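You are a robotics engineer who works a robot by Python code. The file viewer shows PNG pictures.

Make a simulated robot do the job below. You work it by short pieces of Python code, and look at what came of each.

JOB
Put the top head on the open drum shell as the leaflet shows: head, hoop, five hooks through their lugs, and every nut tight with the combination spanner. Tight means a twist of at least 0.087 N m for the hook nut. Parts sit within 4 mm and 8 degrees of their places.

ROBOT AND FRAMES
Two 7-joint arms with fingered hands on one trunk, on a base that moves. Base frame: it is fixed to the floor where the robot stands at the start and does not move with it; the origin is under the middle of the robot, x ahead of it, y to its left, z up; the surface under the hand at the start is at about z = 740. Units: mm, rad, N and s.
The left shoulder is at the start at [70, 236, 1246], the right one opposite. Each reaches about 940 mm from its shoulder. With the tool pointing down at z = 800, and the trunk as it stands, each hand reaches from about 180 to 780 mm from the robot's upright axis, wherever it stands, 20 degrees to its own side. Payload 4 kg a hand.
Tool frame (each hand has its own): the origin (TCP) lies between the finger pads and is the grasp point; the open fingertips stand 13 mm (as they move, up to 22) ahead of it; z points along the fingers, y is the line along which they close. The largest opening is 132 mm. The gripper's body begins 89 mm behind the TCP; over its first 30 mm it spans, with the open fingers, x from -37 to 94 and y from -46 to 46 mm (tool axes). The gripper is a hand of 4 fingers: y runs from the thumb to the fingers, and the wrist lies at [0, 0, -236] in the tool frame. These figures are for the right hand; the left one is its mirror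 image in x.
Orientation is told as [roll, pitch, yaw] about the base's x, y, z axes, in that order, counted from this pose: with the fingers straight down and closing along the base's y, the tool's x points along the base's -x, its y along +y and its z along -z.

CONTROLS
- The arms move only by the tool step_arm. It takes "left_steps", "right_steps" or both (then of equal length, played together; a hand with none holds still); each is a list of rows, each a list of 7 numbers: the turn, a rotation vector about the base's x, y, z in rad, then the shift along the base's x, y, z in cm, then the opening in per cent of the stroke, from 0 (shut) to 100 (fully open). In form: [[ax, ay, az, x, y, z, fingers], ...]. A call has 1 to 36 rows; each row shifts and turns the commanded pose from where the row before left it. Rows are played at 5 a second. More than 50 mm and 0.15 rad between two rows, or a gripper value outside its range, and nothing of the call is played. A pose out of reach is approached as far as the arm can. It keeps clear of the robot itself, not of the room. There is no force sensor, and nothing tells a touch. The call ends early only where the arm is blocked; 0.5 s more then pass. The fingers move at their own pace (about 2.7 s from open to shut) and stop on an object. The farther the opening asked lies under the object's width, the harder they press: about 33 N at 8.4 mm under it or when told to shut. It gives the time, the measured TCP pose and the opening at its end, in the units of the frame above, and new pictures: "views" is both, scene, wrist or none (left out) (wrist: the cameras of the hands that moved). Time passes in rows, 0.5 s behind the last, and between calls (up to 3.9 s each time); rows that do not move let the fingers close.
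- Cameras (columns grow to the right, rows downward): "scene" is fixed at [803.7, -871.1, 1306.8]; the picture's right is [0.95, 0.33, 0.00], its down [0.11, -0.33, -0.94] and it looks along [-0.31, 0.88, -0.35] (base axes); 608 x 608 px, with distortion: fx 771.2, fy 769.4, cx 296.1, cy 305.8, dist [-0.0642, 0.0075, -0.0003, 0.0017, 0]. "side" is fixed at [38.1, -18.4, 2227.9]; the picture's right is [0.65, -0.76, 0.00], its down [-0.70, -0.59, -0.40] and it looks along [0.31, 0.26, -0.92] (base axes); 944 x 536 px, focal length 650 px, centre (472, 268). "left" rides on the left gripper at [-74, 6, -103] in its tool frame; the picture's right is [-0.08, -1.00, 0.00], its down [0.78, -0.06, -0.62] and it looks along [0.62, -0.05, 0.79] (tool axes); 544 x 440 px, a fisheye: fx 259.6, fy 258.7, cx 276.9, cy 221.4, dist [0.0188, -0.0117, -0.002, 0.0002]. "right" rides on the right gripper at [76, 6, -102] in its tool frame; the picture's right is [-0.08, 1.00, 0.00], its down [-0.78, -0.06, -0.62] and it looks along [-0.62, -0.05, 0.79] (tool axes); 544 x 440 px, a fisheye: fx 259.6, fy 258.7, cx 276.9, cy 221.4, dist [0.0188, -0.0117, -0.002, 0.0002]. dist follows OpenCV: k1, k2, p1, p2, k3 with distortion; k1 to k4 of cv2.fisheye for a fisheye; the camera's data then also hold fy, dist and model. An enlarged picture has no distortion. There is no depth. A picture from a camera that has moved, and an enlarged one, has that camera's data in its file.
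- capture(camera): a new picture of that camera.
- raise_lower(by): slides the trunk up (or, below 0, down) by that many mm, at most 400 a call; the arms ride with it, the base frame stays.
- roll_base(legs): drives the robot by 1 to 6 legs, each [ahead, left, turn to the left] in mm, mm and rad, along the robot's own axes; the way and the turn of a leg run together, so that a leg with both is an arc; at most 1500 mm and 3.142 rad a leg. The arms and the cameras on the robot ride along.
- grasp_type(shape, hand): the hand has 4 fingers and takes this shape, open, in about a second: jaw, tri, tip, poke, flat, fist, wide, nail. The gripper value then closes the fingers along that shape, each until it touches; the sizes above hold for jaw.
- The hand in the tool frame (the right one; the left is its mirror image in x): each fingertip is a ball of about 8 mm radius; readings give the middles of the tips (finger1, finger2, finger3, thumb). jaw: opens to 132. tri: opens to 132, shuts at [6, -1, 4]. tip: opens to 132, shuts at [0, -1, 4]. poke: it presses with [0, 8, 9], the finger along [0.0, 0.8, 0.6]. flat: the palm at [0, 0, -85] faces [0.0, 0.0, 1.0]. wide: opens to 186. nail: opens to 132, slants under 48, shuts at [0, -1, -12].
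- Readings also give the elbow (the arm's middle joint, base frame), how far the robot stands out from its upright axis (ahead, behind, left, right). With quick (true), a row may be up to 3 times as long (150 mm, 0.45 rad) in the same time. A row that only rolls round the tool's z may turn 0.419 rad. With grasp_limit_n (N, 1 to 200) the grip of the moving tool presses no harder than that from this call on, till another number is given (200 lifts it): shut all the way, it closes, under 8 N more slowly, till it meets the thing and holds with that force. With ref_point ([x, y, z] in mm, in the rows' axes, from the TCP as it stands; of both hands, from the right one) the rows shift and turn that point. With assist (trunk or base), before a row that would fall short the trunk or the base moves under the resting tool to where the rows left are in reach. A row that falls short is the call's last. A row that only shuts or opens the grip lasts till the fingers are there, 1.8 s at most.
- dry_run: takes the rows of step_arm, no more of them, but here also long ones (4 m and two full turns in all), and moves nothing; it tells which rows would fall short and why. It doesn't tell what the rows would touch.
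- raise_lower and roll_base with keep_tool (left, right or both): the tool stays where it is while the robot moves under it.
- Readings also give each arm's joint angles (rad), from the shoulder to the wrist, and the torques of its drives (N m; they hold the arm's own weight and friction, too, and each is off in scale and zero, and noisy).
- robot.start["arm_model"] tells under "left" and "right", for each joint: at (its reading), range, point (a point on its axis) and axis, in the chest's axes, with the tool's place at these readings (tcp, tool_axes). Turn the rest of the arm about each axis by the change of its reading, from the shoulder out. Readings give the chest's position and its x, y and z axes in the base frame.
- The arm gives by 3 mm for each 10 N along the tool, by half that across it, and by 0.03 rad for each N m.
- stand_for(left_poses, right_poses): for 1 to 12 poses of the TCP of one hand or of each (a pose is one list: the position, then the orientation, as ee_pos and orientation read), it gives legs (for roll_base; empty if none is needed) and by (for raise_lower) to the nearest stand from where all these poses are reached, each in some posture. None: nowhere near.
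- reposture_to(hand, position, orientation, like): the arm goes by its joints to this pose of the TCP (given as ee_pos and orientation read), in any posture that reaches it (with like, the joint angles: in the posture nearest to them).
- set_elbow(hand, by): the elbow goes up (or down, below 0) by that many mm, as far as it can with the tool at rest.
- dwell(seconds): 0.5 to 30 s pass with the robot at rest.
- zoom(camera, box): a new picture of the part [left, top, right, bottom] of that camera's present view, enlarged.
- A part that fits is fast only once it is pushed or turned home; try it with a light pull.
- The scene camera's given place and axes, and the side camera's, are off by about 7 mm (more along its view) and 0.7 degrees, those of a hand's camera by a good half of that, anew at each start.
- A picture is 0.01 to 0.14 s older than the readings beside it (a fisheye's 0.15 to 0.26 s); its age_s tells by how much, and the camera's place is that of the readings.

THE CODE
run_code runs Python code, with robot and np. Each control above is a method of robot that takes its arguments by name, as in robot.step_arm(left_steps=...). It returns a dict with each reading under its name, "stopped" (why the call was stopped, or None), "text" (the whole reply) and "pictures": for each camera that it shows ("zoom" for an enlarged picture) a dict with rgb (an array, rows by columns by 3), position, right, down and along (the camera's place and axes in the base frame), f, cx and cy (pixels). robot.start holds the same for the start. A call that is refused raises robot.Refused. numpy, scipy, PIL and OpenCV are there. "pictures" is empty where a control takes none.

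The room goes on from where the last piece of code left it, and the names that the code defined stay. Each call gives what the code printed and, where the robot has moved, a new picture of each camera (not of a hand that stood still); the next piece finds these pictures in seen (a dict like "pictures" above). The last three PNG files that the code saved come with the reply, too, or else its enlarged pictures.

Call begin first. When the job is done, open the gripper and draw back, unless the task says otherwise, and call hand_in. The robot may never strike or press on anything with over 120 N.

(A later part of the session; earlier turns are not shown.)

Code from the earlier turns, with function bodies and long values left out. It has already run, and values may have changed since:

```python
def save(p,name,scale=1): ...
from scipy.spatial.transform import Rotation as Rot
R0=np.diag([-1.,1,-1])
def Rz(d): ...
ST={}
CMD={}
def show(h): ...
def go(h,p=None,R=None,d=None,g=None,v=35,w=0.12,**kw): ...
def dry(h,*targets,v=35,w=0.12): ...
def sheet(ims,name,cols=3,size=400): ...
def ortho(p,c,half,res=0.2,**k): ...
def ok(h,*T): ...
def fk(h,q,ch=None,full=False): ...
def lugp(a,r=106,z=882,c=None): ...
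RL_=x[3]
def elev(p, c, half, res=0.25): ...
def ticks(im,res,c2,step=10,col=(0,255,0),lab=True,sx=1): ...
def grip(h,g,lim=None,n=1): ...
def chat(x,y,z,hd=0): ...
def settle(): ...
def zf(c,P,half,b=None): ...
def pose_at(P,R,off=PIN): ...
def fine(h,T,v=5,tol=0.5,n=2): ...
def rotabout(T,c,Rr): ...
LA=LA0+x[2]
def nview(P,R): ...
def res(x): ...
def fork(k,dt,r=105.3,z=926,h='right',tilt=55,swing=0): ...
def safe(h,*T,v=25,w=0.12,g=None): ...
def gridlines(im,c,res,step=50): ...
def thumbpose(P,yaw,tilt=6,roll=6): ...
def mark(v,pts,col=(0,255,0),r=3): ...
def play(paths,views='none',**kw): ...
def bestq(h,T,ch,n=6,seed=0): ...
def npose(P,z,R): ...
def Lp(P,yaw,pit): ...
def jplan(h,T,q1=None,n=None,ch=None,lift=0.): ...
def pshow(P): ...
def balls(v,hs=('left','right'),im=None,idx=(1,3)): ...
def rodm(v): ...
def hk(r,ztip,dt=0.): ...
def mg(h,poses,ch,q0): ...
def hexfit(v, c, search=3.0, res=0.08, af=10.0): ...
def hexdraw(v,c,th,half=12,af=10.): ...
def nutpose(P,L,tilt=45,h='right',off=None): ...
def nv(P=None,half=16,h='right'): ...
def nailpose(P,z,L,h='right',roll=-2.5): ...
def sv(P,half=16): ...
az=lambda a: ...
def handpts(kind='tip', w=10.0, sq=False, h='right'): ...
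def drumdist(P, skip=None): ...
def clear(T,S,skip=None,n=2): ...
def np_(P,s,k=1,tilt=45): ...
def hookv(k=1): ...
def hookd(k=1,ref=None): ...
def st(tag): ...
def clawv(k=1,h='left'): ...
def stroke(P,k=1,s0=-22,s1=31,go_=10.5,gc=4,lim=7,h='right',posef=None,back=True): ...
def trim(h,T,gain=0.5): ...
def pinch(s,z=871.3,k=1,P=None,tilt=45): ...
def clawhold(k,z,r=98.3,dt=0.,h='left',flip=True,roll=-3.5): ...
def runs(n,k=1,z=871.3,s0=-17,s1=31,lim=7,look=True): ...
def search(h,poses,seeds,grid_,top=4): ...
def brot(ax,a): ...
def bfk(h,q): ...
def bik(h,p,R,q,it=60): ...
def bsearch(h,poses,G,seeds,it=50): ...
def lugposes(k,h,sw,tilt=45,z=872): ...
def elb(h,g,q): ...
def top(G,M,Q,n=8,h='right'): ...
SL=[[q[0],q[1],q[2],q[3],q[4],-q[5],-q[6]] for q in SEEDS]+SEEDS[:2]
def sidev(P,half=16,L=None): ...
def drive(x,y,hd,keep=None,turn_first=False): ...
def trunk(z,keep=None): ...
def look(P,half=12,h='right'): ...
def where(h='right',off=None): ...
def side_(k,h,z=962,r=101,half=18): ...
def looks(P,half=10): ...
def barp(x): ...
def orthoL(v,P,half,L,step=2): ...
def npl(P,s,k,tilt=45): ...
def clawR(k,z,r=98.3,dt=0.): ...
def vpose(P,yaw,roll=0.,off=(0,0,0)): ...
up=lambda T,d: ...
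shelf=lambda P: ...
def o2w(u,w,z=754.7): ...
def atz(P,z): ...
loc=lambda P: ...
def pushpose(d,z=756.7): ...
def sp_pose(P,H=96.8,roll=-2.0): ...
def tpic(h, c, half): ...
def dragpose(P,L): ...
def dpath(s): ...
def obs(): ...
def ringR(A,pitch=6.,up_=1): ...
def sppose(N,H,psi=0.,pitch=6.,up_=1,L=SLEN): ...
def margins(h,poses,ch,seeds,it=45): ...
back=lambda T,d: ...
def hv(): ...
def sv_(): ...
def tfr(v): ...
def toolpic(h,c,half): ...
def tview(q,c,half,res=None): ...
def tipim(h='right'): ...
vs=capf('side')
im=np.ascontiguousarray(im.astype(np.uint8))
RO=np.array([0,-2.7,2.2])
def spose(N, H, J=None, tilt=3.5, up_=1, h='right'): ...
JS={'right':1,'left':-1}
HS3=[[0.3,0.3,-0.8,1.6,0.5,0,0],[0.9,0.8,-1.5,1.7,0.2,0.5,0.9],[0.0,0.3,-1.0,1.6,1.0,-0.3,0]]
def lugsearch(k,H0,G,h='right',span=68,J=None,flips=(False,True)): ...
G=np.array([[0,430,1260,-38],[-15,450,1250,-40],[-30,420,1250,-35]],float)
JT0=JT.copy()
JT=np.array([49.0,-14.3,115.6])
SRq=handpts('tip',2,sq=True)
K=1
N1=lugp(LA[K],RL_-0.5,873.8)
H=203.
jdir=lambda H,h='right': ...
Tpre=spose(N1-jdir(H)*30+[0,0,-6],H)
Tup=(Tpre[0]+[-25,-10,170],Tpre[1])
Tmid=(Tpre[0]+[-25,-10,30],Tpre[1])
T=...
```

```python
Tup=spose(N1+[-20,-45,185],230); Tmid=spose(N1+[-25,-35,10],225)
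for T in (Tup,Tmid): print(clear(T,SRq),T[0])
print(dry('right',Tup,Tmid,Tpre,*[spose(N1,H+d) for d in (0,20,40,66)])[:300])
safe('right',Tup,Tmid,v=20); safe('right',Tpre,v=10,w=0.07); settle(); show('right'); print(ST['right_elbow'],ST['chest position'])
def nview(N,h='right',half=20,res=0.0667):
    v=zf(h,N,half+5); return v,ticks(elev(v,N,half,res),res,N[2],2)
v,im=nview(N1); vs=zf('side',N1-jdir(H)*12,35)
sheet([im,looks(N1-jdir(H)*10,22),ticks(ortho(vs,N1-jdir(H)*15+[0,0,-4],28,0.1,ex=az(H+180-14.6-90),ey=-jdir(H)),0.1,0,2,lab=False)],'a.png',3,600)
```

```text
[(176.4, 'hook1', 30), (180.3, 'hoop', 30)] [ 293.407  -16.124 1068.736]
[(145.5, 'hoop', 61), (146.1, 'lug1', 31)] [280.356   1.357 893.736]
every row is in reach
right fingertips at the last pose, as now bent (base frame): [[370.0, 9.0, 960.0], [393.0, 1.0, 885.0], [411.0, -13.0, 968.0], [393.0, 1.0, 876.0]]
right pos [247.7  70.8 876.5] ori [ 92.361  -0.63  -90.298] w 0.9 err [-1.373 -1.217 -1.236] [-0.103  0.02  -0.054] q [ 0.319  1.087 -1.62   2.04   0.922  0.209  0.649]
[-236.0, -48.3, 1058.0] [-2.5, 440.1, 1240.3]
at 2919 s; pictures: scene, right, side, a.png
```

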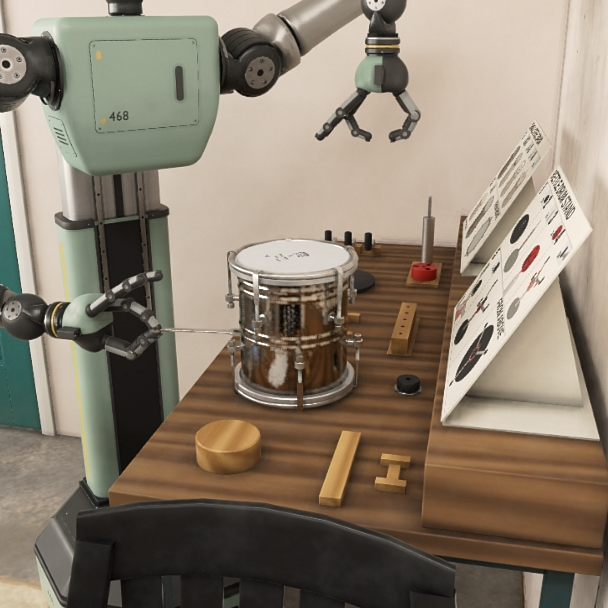

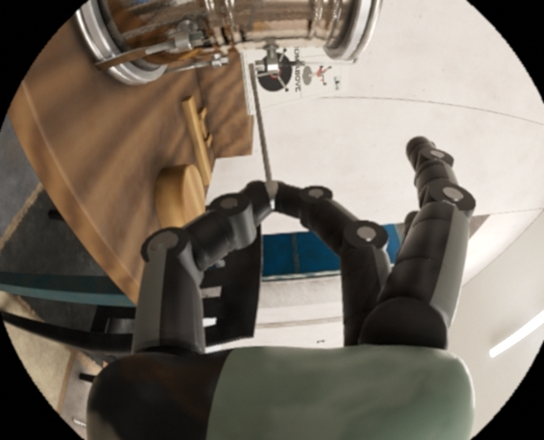

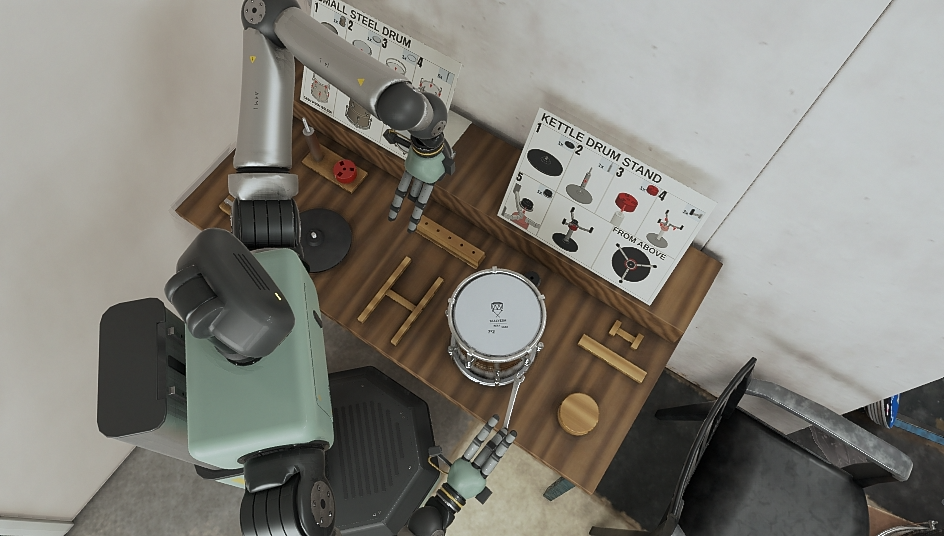

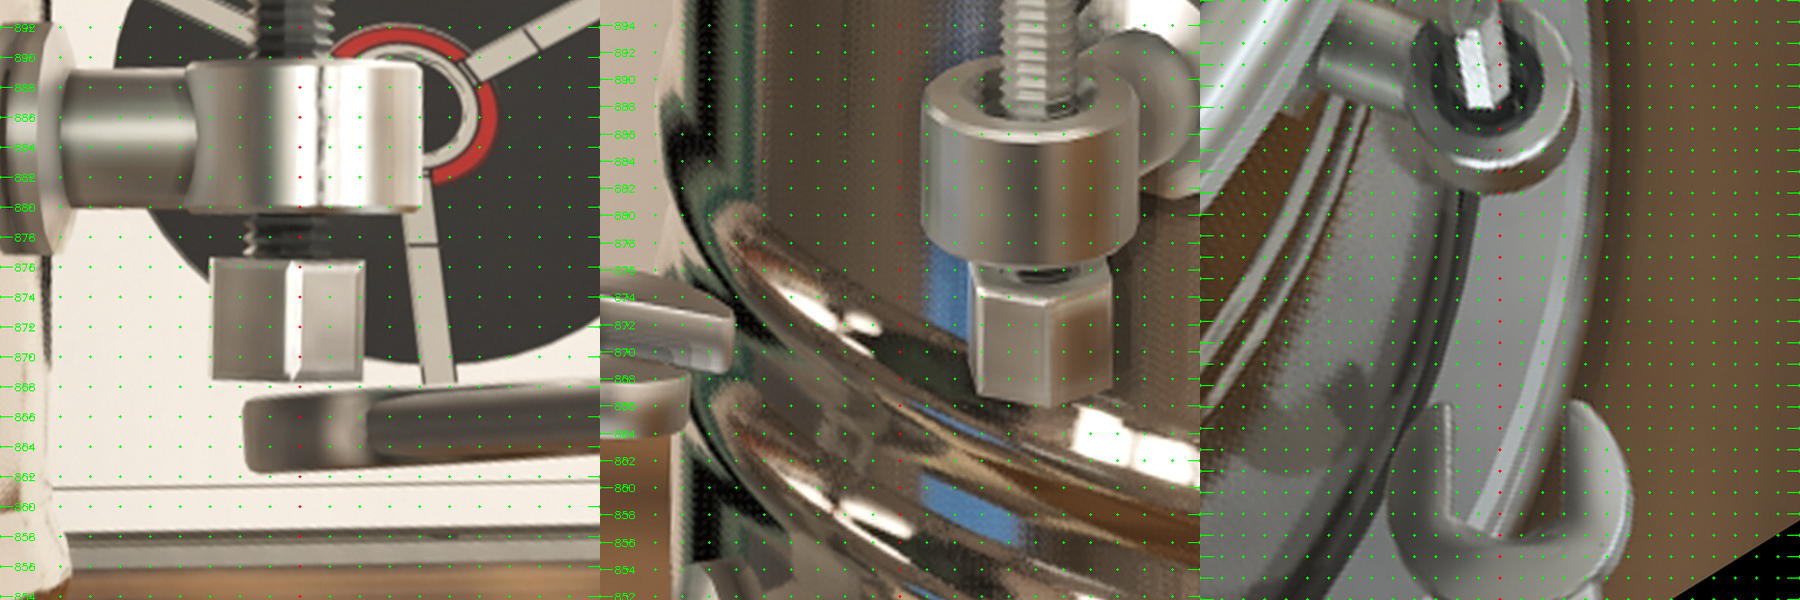

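```python
grip('left',14,7,1)
TC=clawhold(1,962,flip=False)
W=[(np.array([440.,280,1080]),Rz(30)@R0),(np.array([410.,170,1050]),Rz(-50)@R0),up(TC,60),up(TC,15)]
print(dry('left',*W)[:400])
safe('left',*W[:3],v=25,w=0.12); go('left',*up(TC,25),v=10); print(fine('left',up(TC,12),v=4)); show('left'); print(ST['left_elbow'],ST['chest position'])
sheet([clawv(1,'left'),zf('left',N1,35),looks(lugp(LA[1],100,965),20)],'a.png',3,600)
```

```text
every row is in reach
left fingertips at the last pose, as now bent (base frame): [[489.0, 90.0, 991.0], [413.0, 129.0, 988.0], [499.0, 135.0, 992.0], [376.0, 137.0, 988.0]]
[-0.827 -0.223  0.2  ]
left pos [396.2 132.1 974.9] ori [   3.61     0.    -101.585] w 18.2 err [-1.784 -0.18   0.9  ] [-0.022 -0.107 -0.069] q [ 2.267 -0.005 -2.334  1.787 -0.74   0.485 -2.499]
[400.2, 387.0, 1446.9] [-3.4, 438.8, 1240.9]
at 2934 s; pictures: scene, left, side, a.png
```

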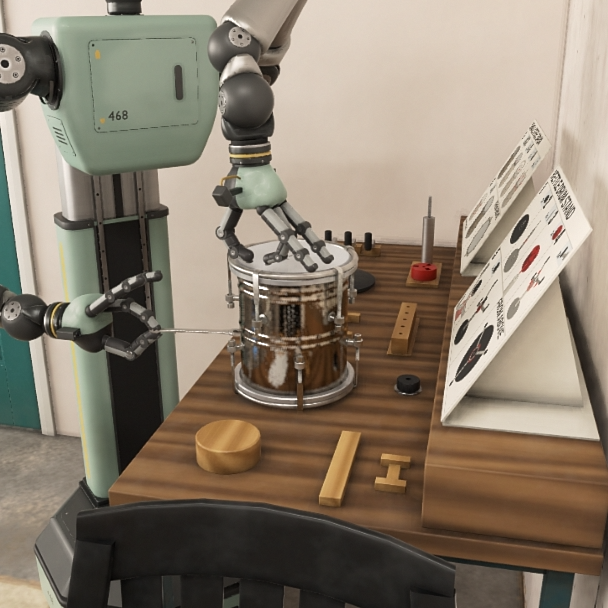

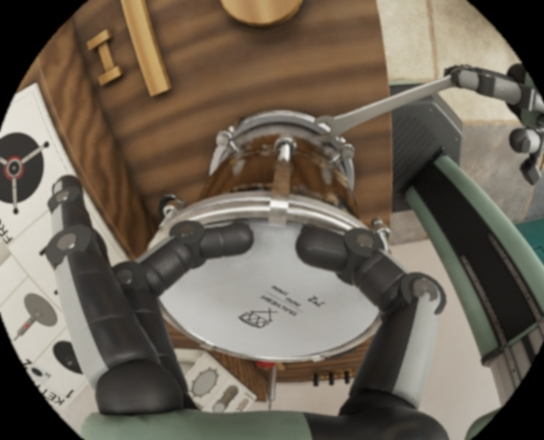

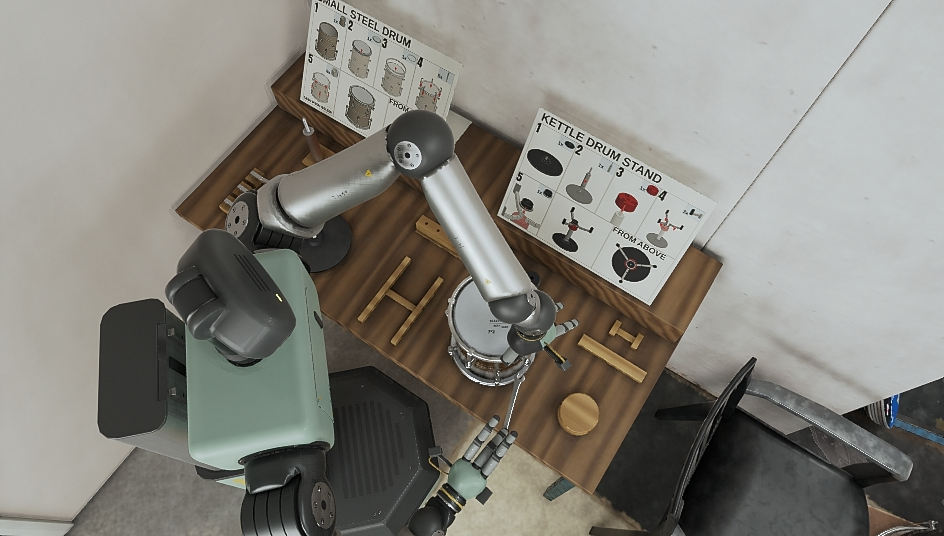

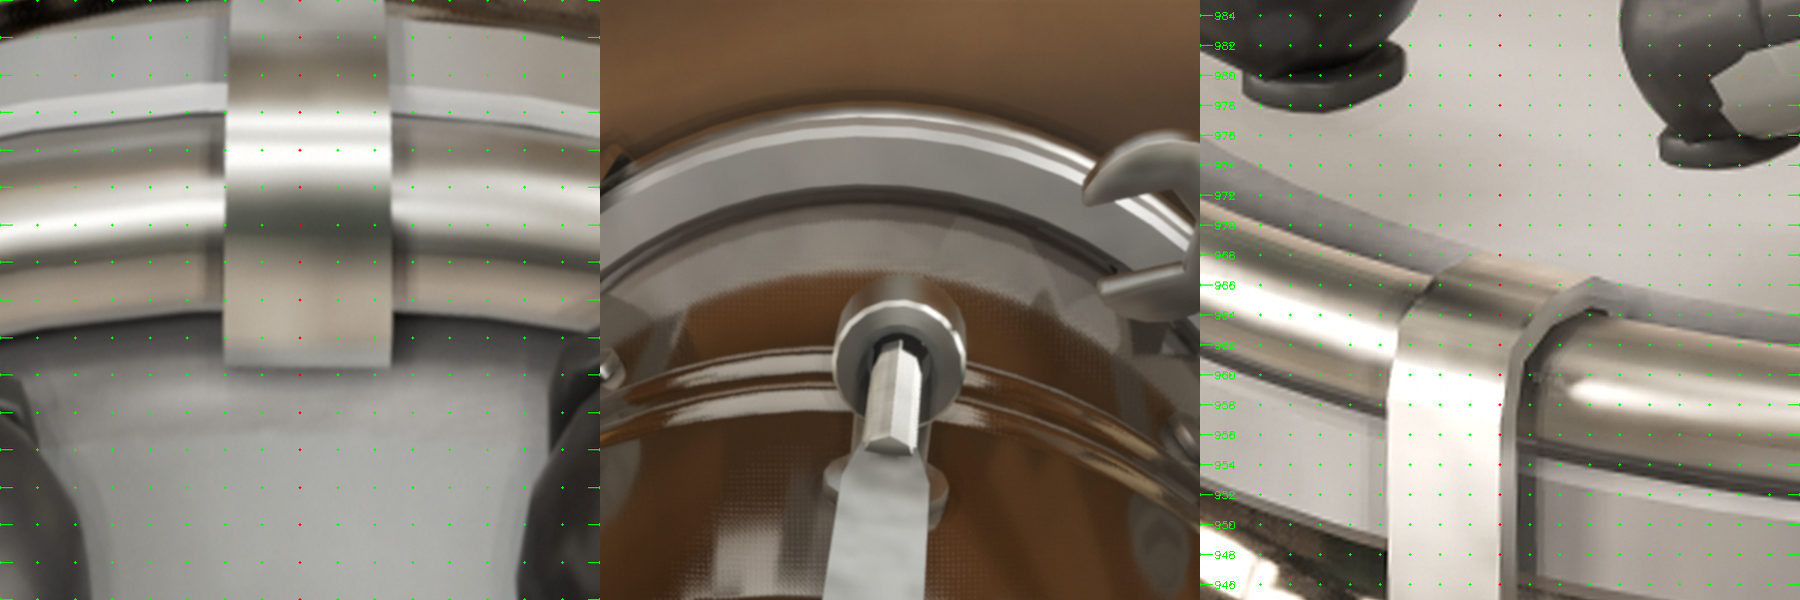

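```python
TC=clawhold(1,962,dt=-0.4,flip=False)
go('left',*up(TC,4),v=3); print(fine('left',TC,v=1.5)); grip('left',0,7,3); settle(); print(ST['left_grip_width'],ST['left_fingertips']); show('left')
ims=[clawv(1,'left')]
H=193.5; N1=lugp(LA[1],RL_-1.0,872.6)
safe('right',spose(N1-jdir(H)*25,H),v=6,w=0.04); go('right',*spose(N1-jdir(H)*15,H),v=3); settle(); show('right')
def topv(N,H,h='left',half=20,z=None,hs='right'):
    c=N-jdir(H,hs)*6; v=zf(h,c,half+8); c=c.copy(); c[2]=N[2]+2.15 if z is None else z
    return ticks(ortho(v,c,half,half/300,ex=Rz(-90)@jdir(H,hs),ey=-jdir(H,hs)),half/300,0,2,lab=False)
v,im=nview(N1); ims+=[im,topv(N1,H),looks(N1-jdir(H)*6,20)]
sheet(ims,'a.png',2,600)
```

```text
[0.162 0.534 0.373]
2.1 [[-22.5, 78.6, 3.1], [-0.1, 8.4, -10.1], [23.3, 86.3, -0.2], [-0.1, -12.7, -11.7]]
left pos [397.2 133.1 962.1] ori [   3.495    0.115 -101.471] w 2.1 err [-0.392  0.74   0.1  ] [ 0.113 -0.018  0.046] q [ 2.243 -0.014 -2.342  1.782 -0.735  0.466 -2.499]
right pos [256.5  96.4 883.3] ori [  92.017   -0.63  -100.038] w 0.5 err [-0.958 -0.636  0.764] [-0.04   0.376 -0.297] q [ 0.241  0.944 -1.632  2.103  1.089  0.061  0.447]
at 2945 s; pictures: scene, right, left, side, a.png
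```

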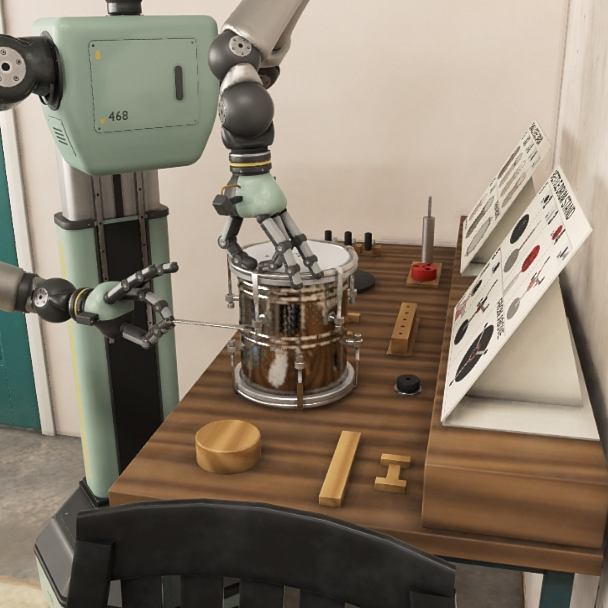

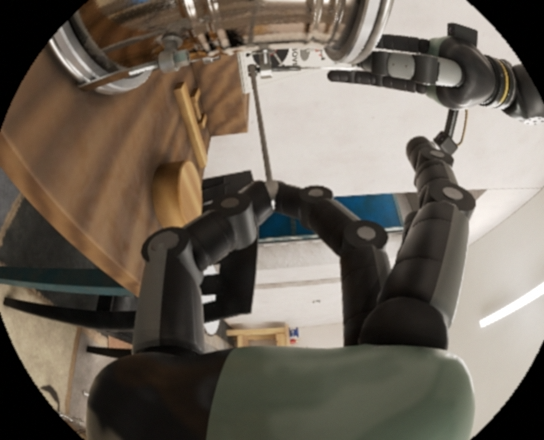

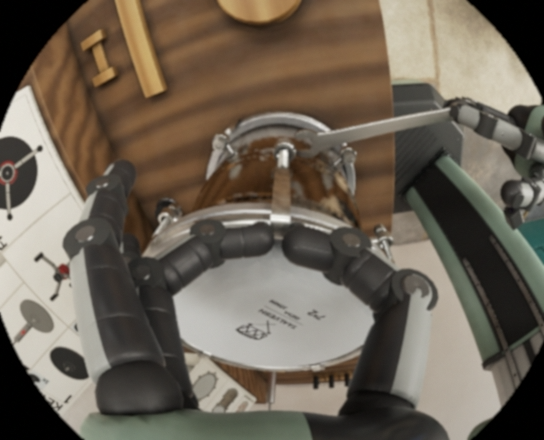

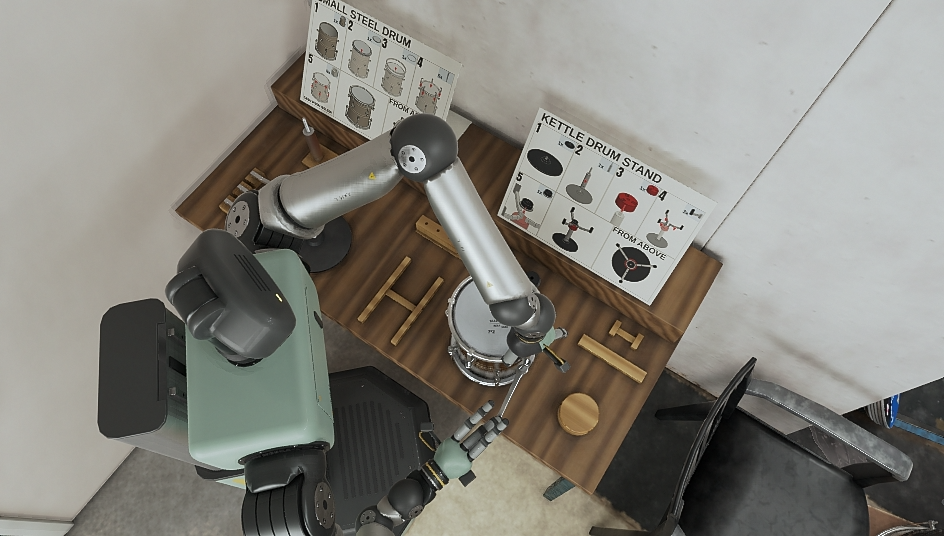

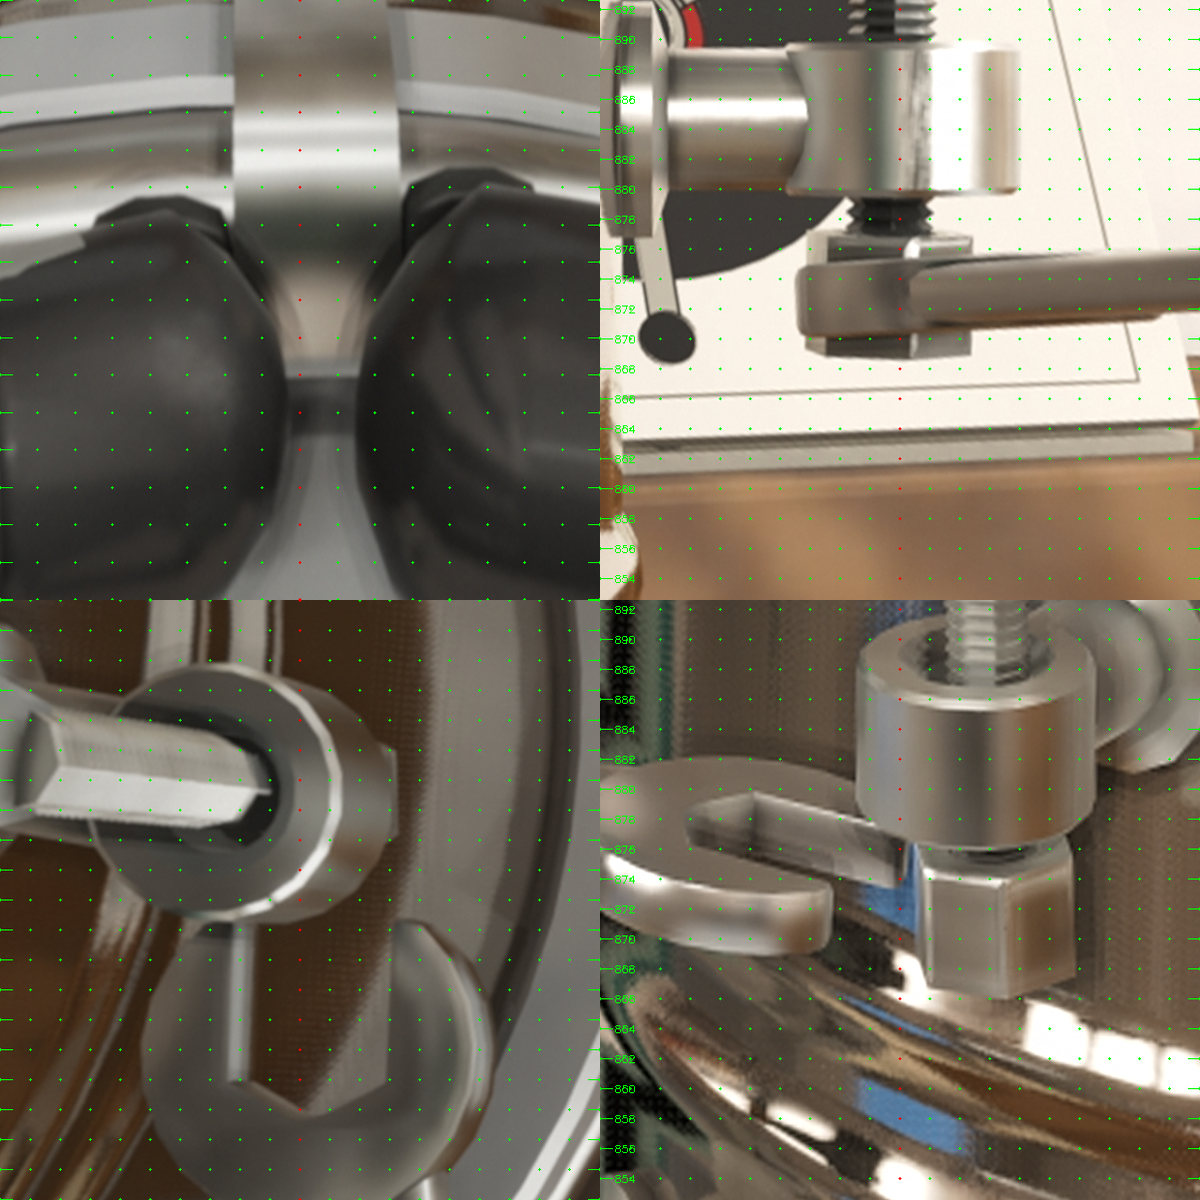

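```python
lat=Rz(-90)@jdir(H)
REF0=(zf('right',N1,25),zf('left',N1-jdir(H)*6,28))
go('right',d=-lat*1.0+jdir(H)*2,v=1.5); settle(); ims=[nview(N1)[1],topv(N1,H)]
go('right',d=jdir(H)*12.3,v=1.8); settle(); ims+=[nview(N1)[1],topv(N1,H)]; show('right')
sheet(ims,'a.png',2,600)
```

```text
right pos [271.2  97.7 882.2] ori [ 92.017  -0.63  -99.924] w 0.3 err [-0.574 -0.062 -0.336] [-0.04   0.376 -0.183] q [ 0.255  0.915 -1.618  2.086  1.072  0.037  0.445]
at 2948 s; pictures: scene, right, side, a.png
```

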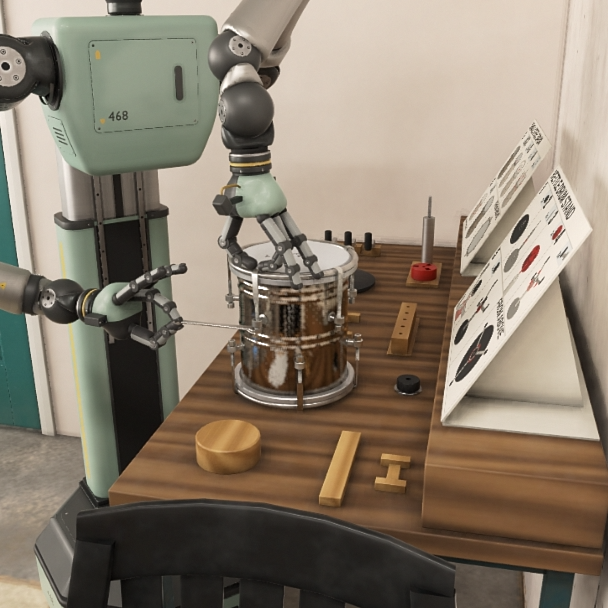

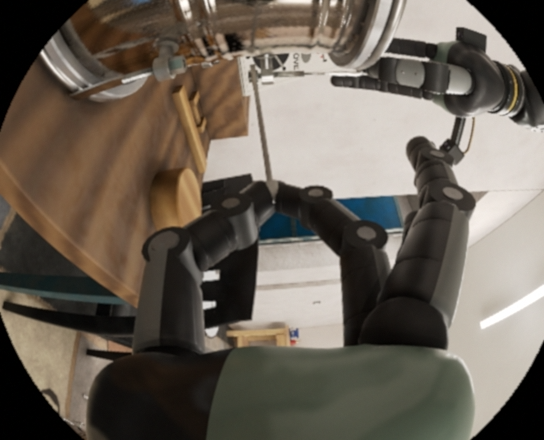

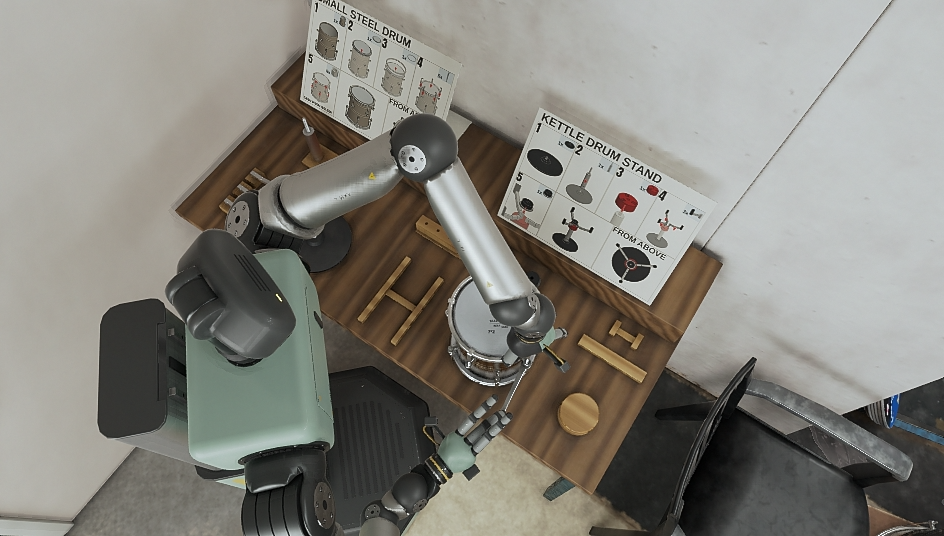

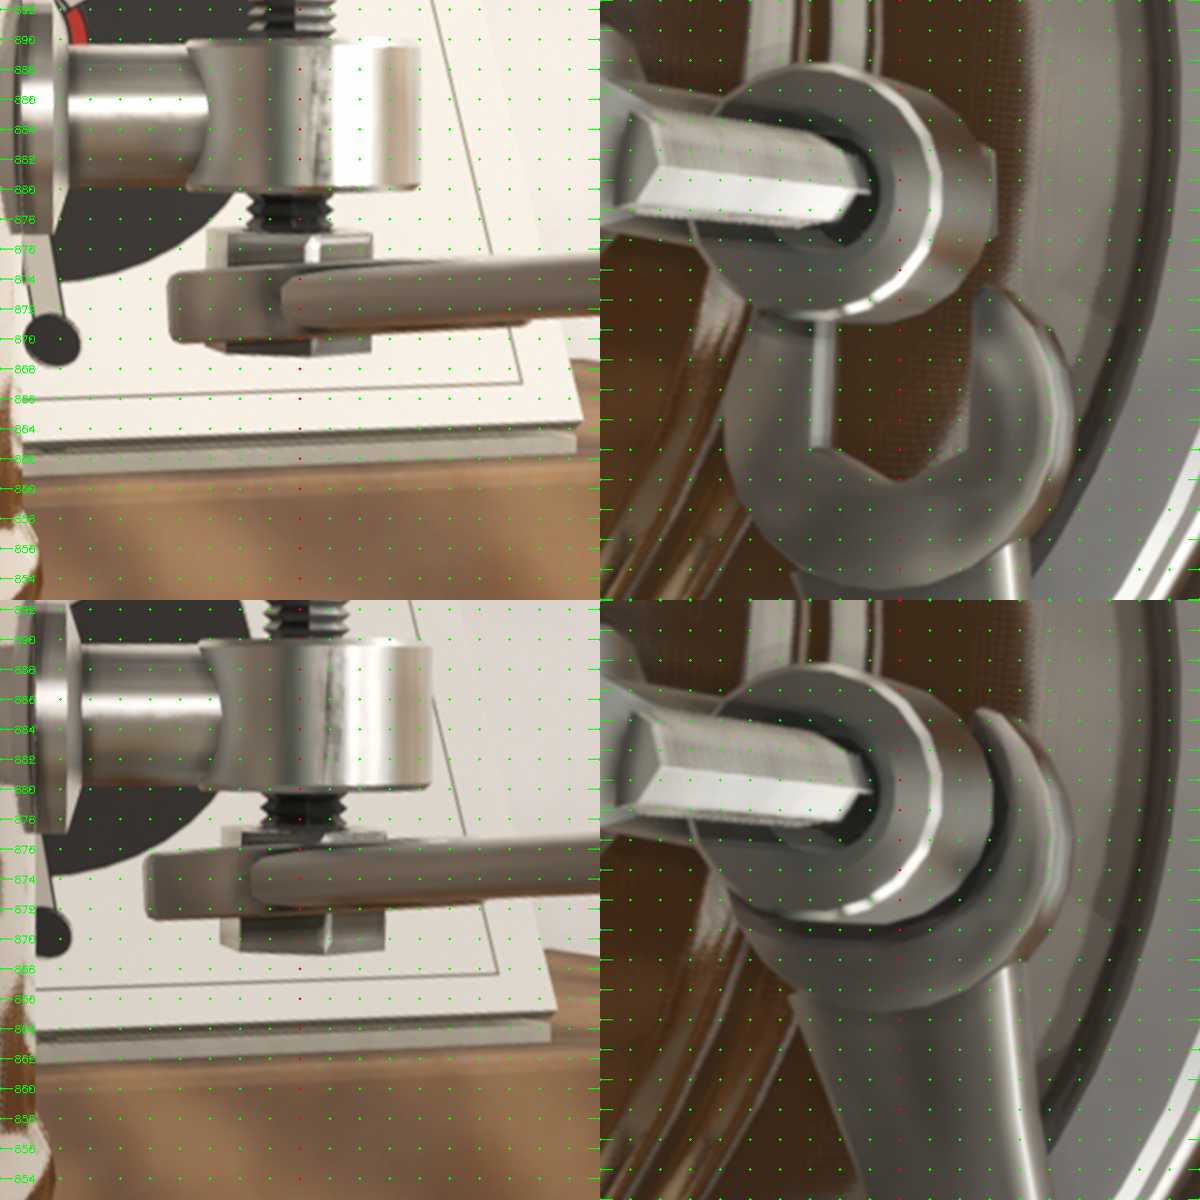

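```python
go('right',d=[0,0,-0.7],v=1)
TE=CMD['right']; CN=TE[0]+TE[1]@JT+jdir(H)*1.2; print(CN,N1)
def arc(T,c,a0,a1,n):
    s=np.arange(1,n+1)/n; s=0.6*s+0.4*(0.5-0.5*np.cos(np.pi*s))
    return [rotabout(T,c,Rz(a0+(a1-a0)*x)) for x in s]
assert ok('right',*arc(TE,CN,0,75,6))
ims=[]
for a0,a1 in ((0,36),(36,72)):
    play({'right':arc(TE,CN,a0,a1,10)}); settle(); show('right'); ims+=[nview(N1)[1],topv(N1,193.5),clawv(1,'left')]
sheet(ims,'a.png',3,600)
```

```text
[395.672 126.293 871.9  ] [395.153 125.303 872.6  ]
right pos [312.7  29.1 883.3] ori [ 92.418  -0.516 -63.713] w 0.0 err [ 0.493 -1.286  1.464] [ 0.027 -0.029  0.032] q [ 0.656  1.068 -1.553  1.719  0.443  0.623  0.963]
right pos [385.2  -1.8 880.7] ori [ 92.304  -0.688 -27.903] w 0.0 err [ 0.679 -1.443 -1.136] [-0.143 -0.106 -0.159] q [ 1.016  0.574 -1.677  0.84   0.134  1.484  1.068]
at 2955 s; pictures: scene, right, side, a.png
```

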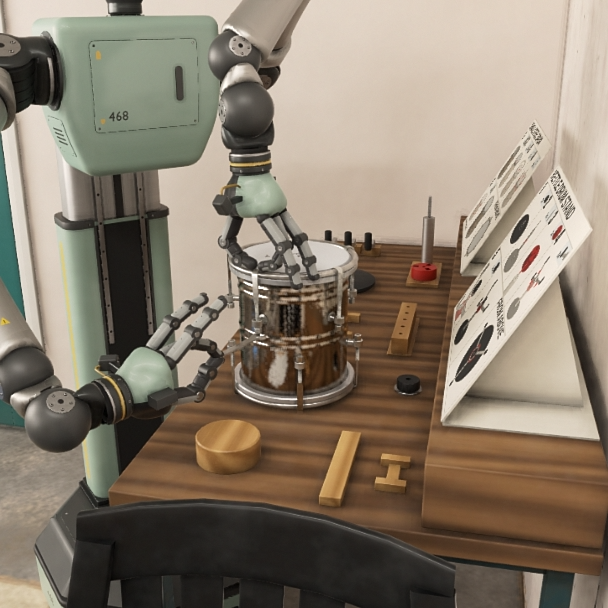

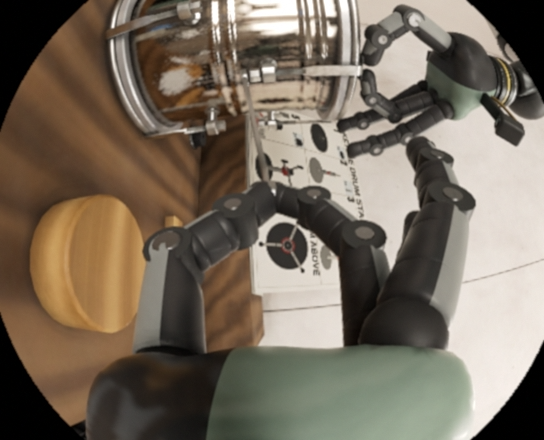

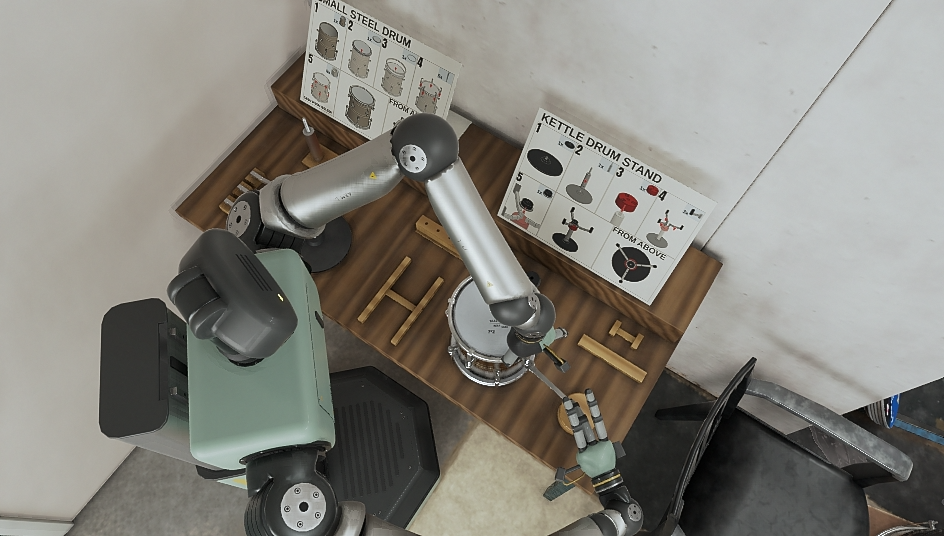

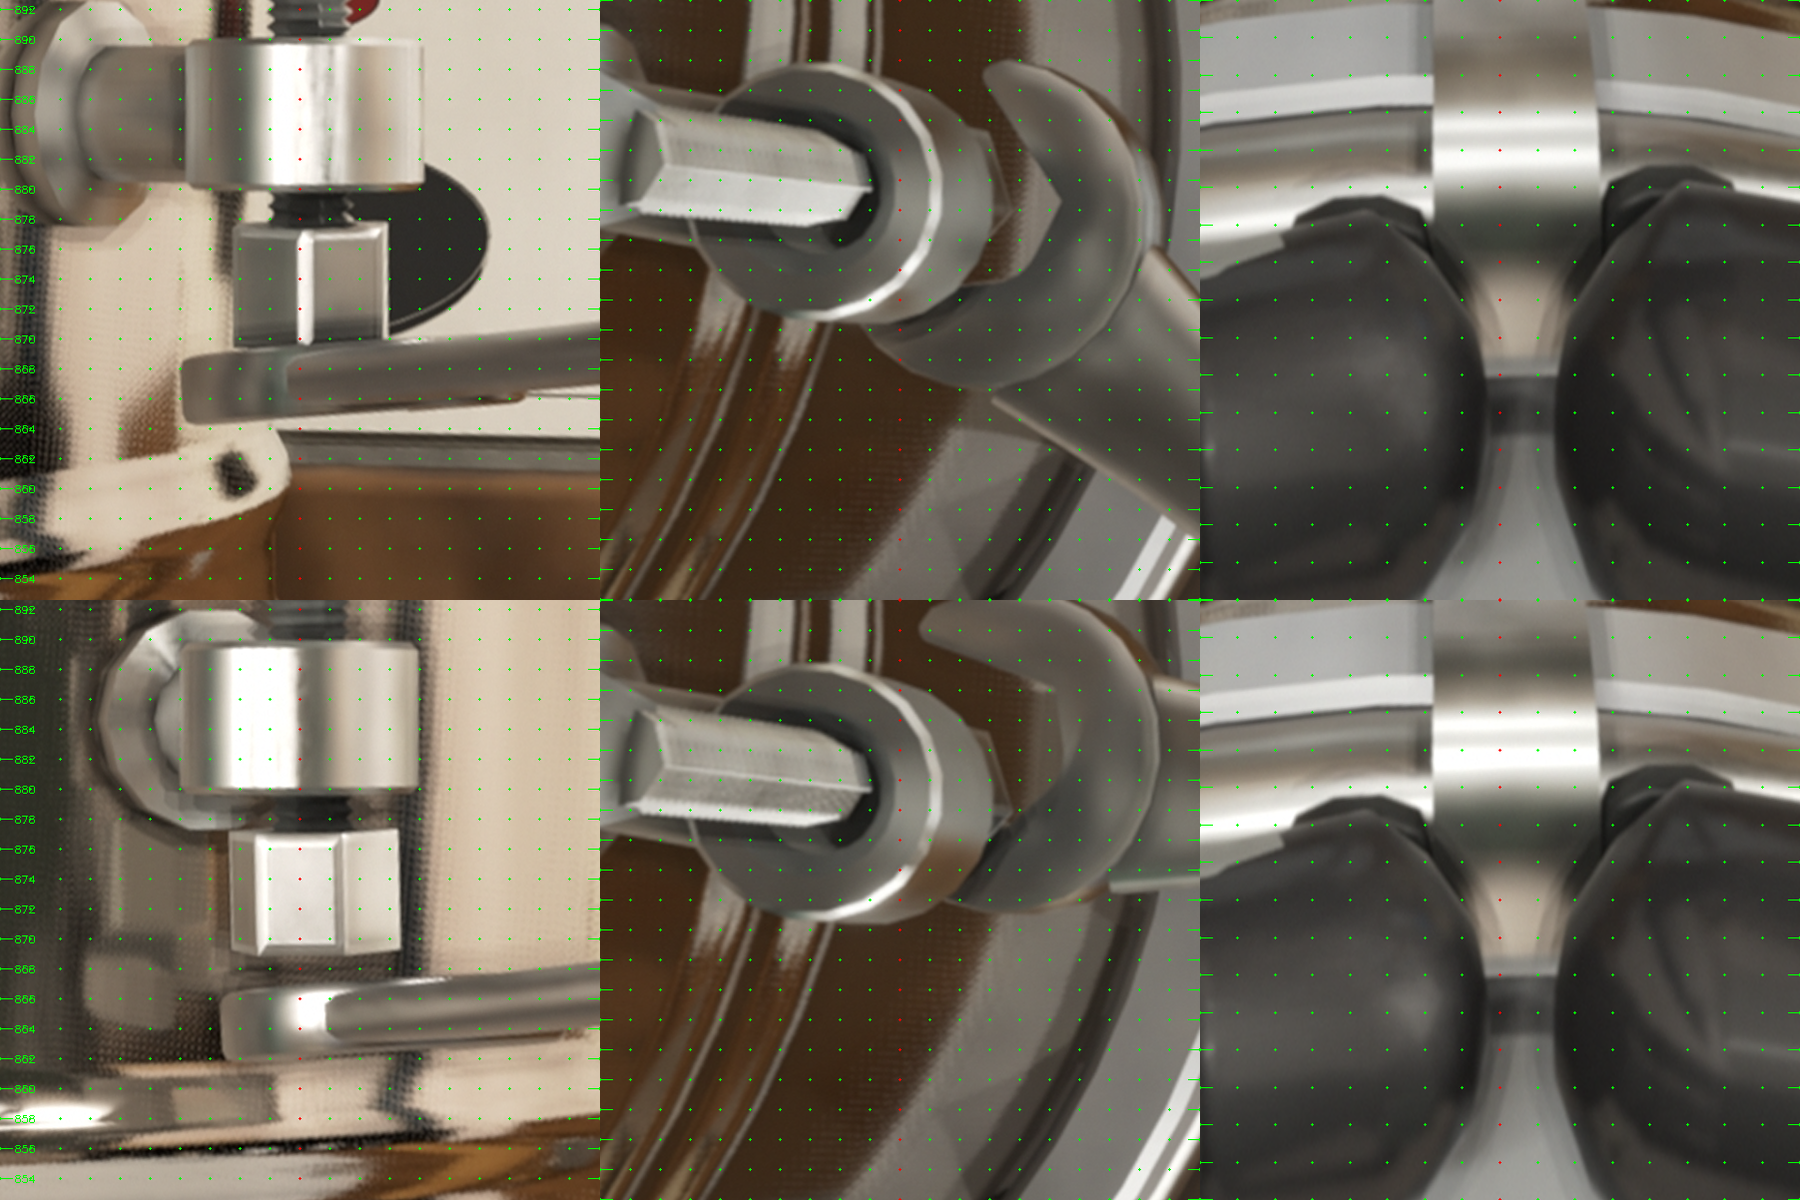

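```python
go('right',d=-jdir(265.5)*18,v=4)
Tn=rotabout(CMD['right'],CN,Rz(212-265.5)); play({'right':arc(CMD['right'],CN,0,212-265.5,10)}); settle()
JTs=JT.copy(); JT=np.array([46.,-22,115]); im=tipim(); JT=JTs
print(ST['right_fingertips'])
sheet([im,nview(N1)[1],topv(N1,212,z=866.5)],'a.png',3,600)
```

```text
[[22.6, 76.9, 4.5], [-0.7, 0.7, 2.1], [-22.7, 84.5, 0.7], [-0.4, -4.5, -0.1]]
at 2959 s; pictures: scene, right, side, a.png
```

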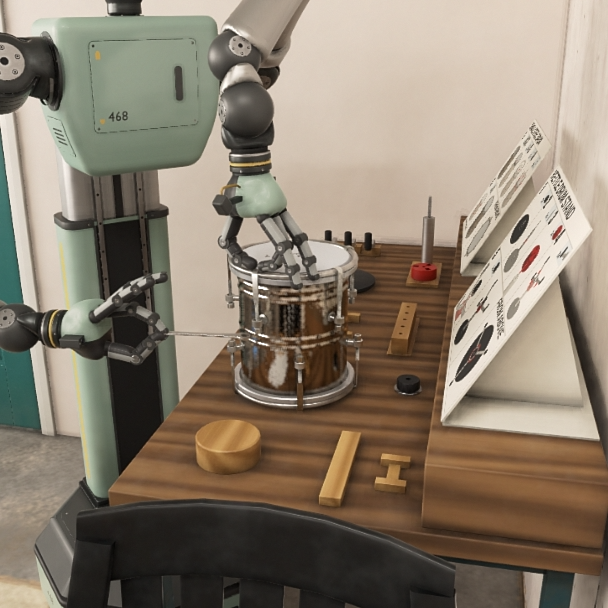

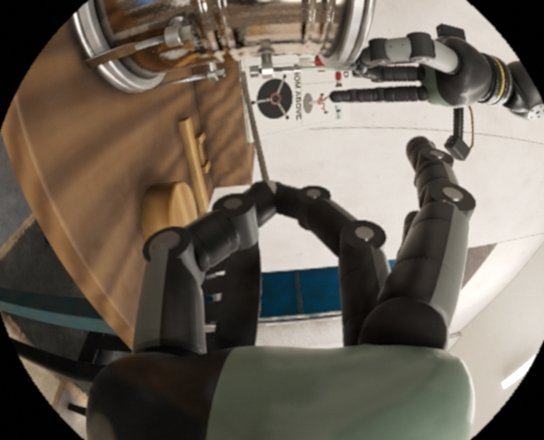

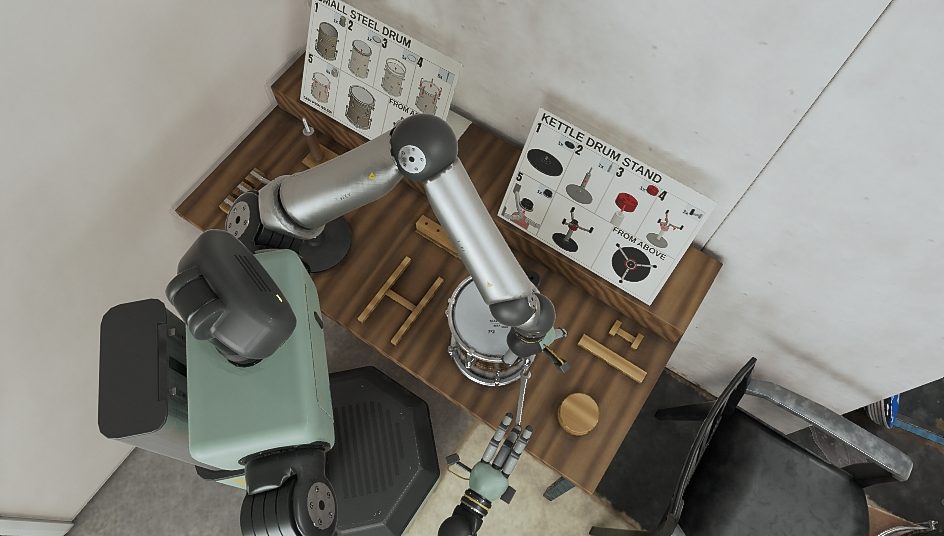

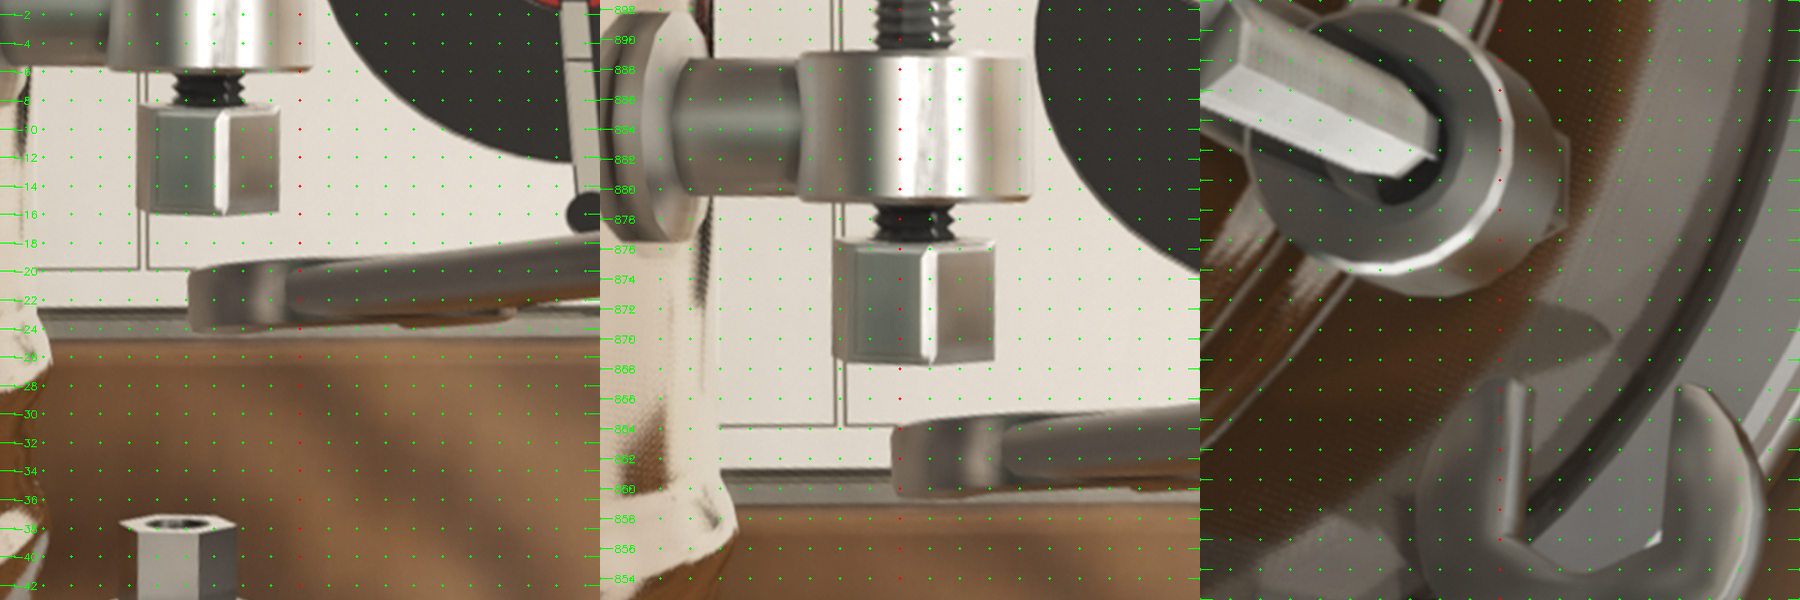

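```python
go('right',d=-jdir(212)*8+[0,0,12],v=4)
grip('right',2.7,4,2); settle(); print(ST['right_grip_width'],ST['right_fingertips'])
JTs=JT.copy(); JT=np.array([44.,-26,115]); ims=[tipim()]
grip('right',0,4,3); settle(); print(ST['right_grip_width'],ST['right_fingertips']); ims.append(tipim())
T0=CMD['right']; sw=arc(T0,CN,0,40,7)+arc(T0,CN,40,0,7)
for i in range(3): play({'right':sw}); ims.append(tipim()); print(ST['right_fingertips'][1::2])
ims.append(zf('scene',where('right',RO),20)); JT=JTs
sheet(ims,'a.png',3,600)
```

```text
4.7 [[23.2, 80.2, 2.2], [-0.6, 4.6, 3.6], [-23.0, 86.9, -0.3], [0.0, -8.0, 0.9]]
3.9 [[22.9, 86.5, -0.9], [-0.6, 4.6, 3.6], [-22.9, 86.2, -0.7], [-0.4, -9.7, 1.0]]
[[0.5, 5.7, 3.2], [0.0, -9.7, 2.7]]
[[-0.1, 6.3, 5.4], [0.0, -9.7, 2.7]]
[[-0.1, 6.3, 5.4], [0.9, -10.8, 2.4]]
at 2975 s; pictures: scene, right, side, a.png
```

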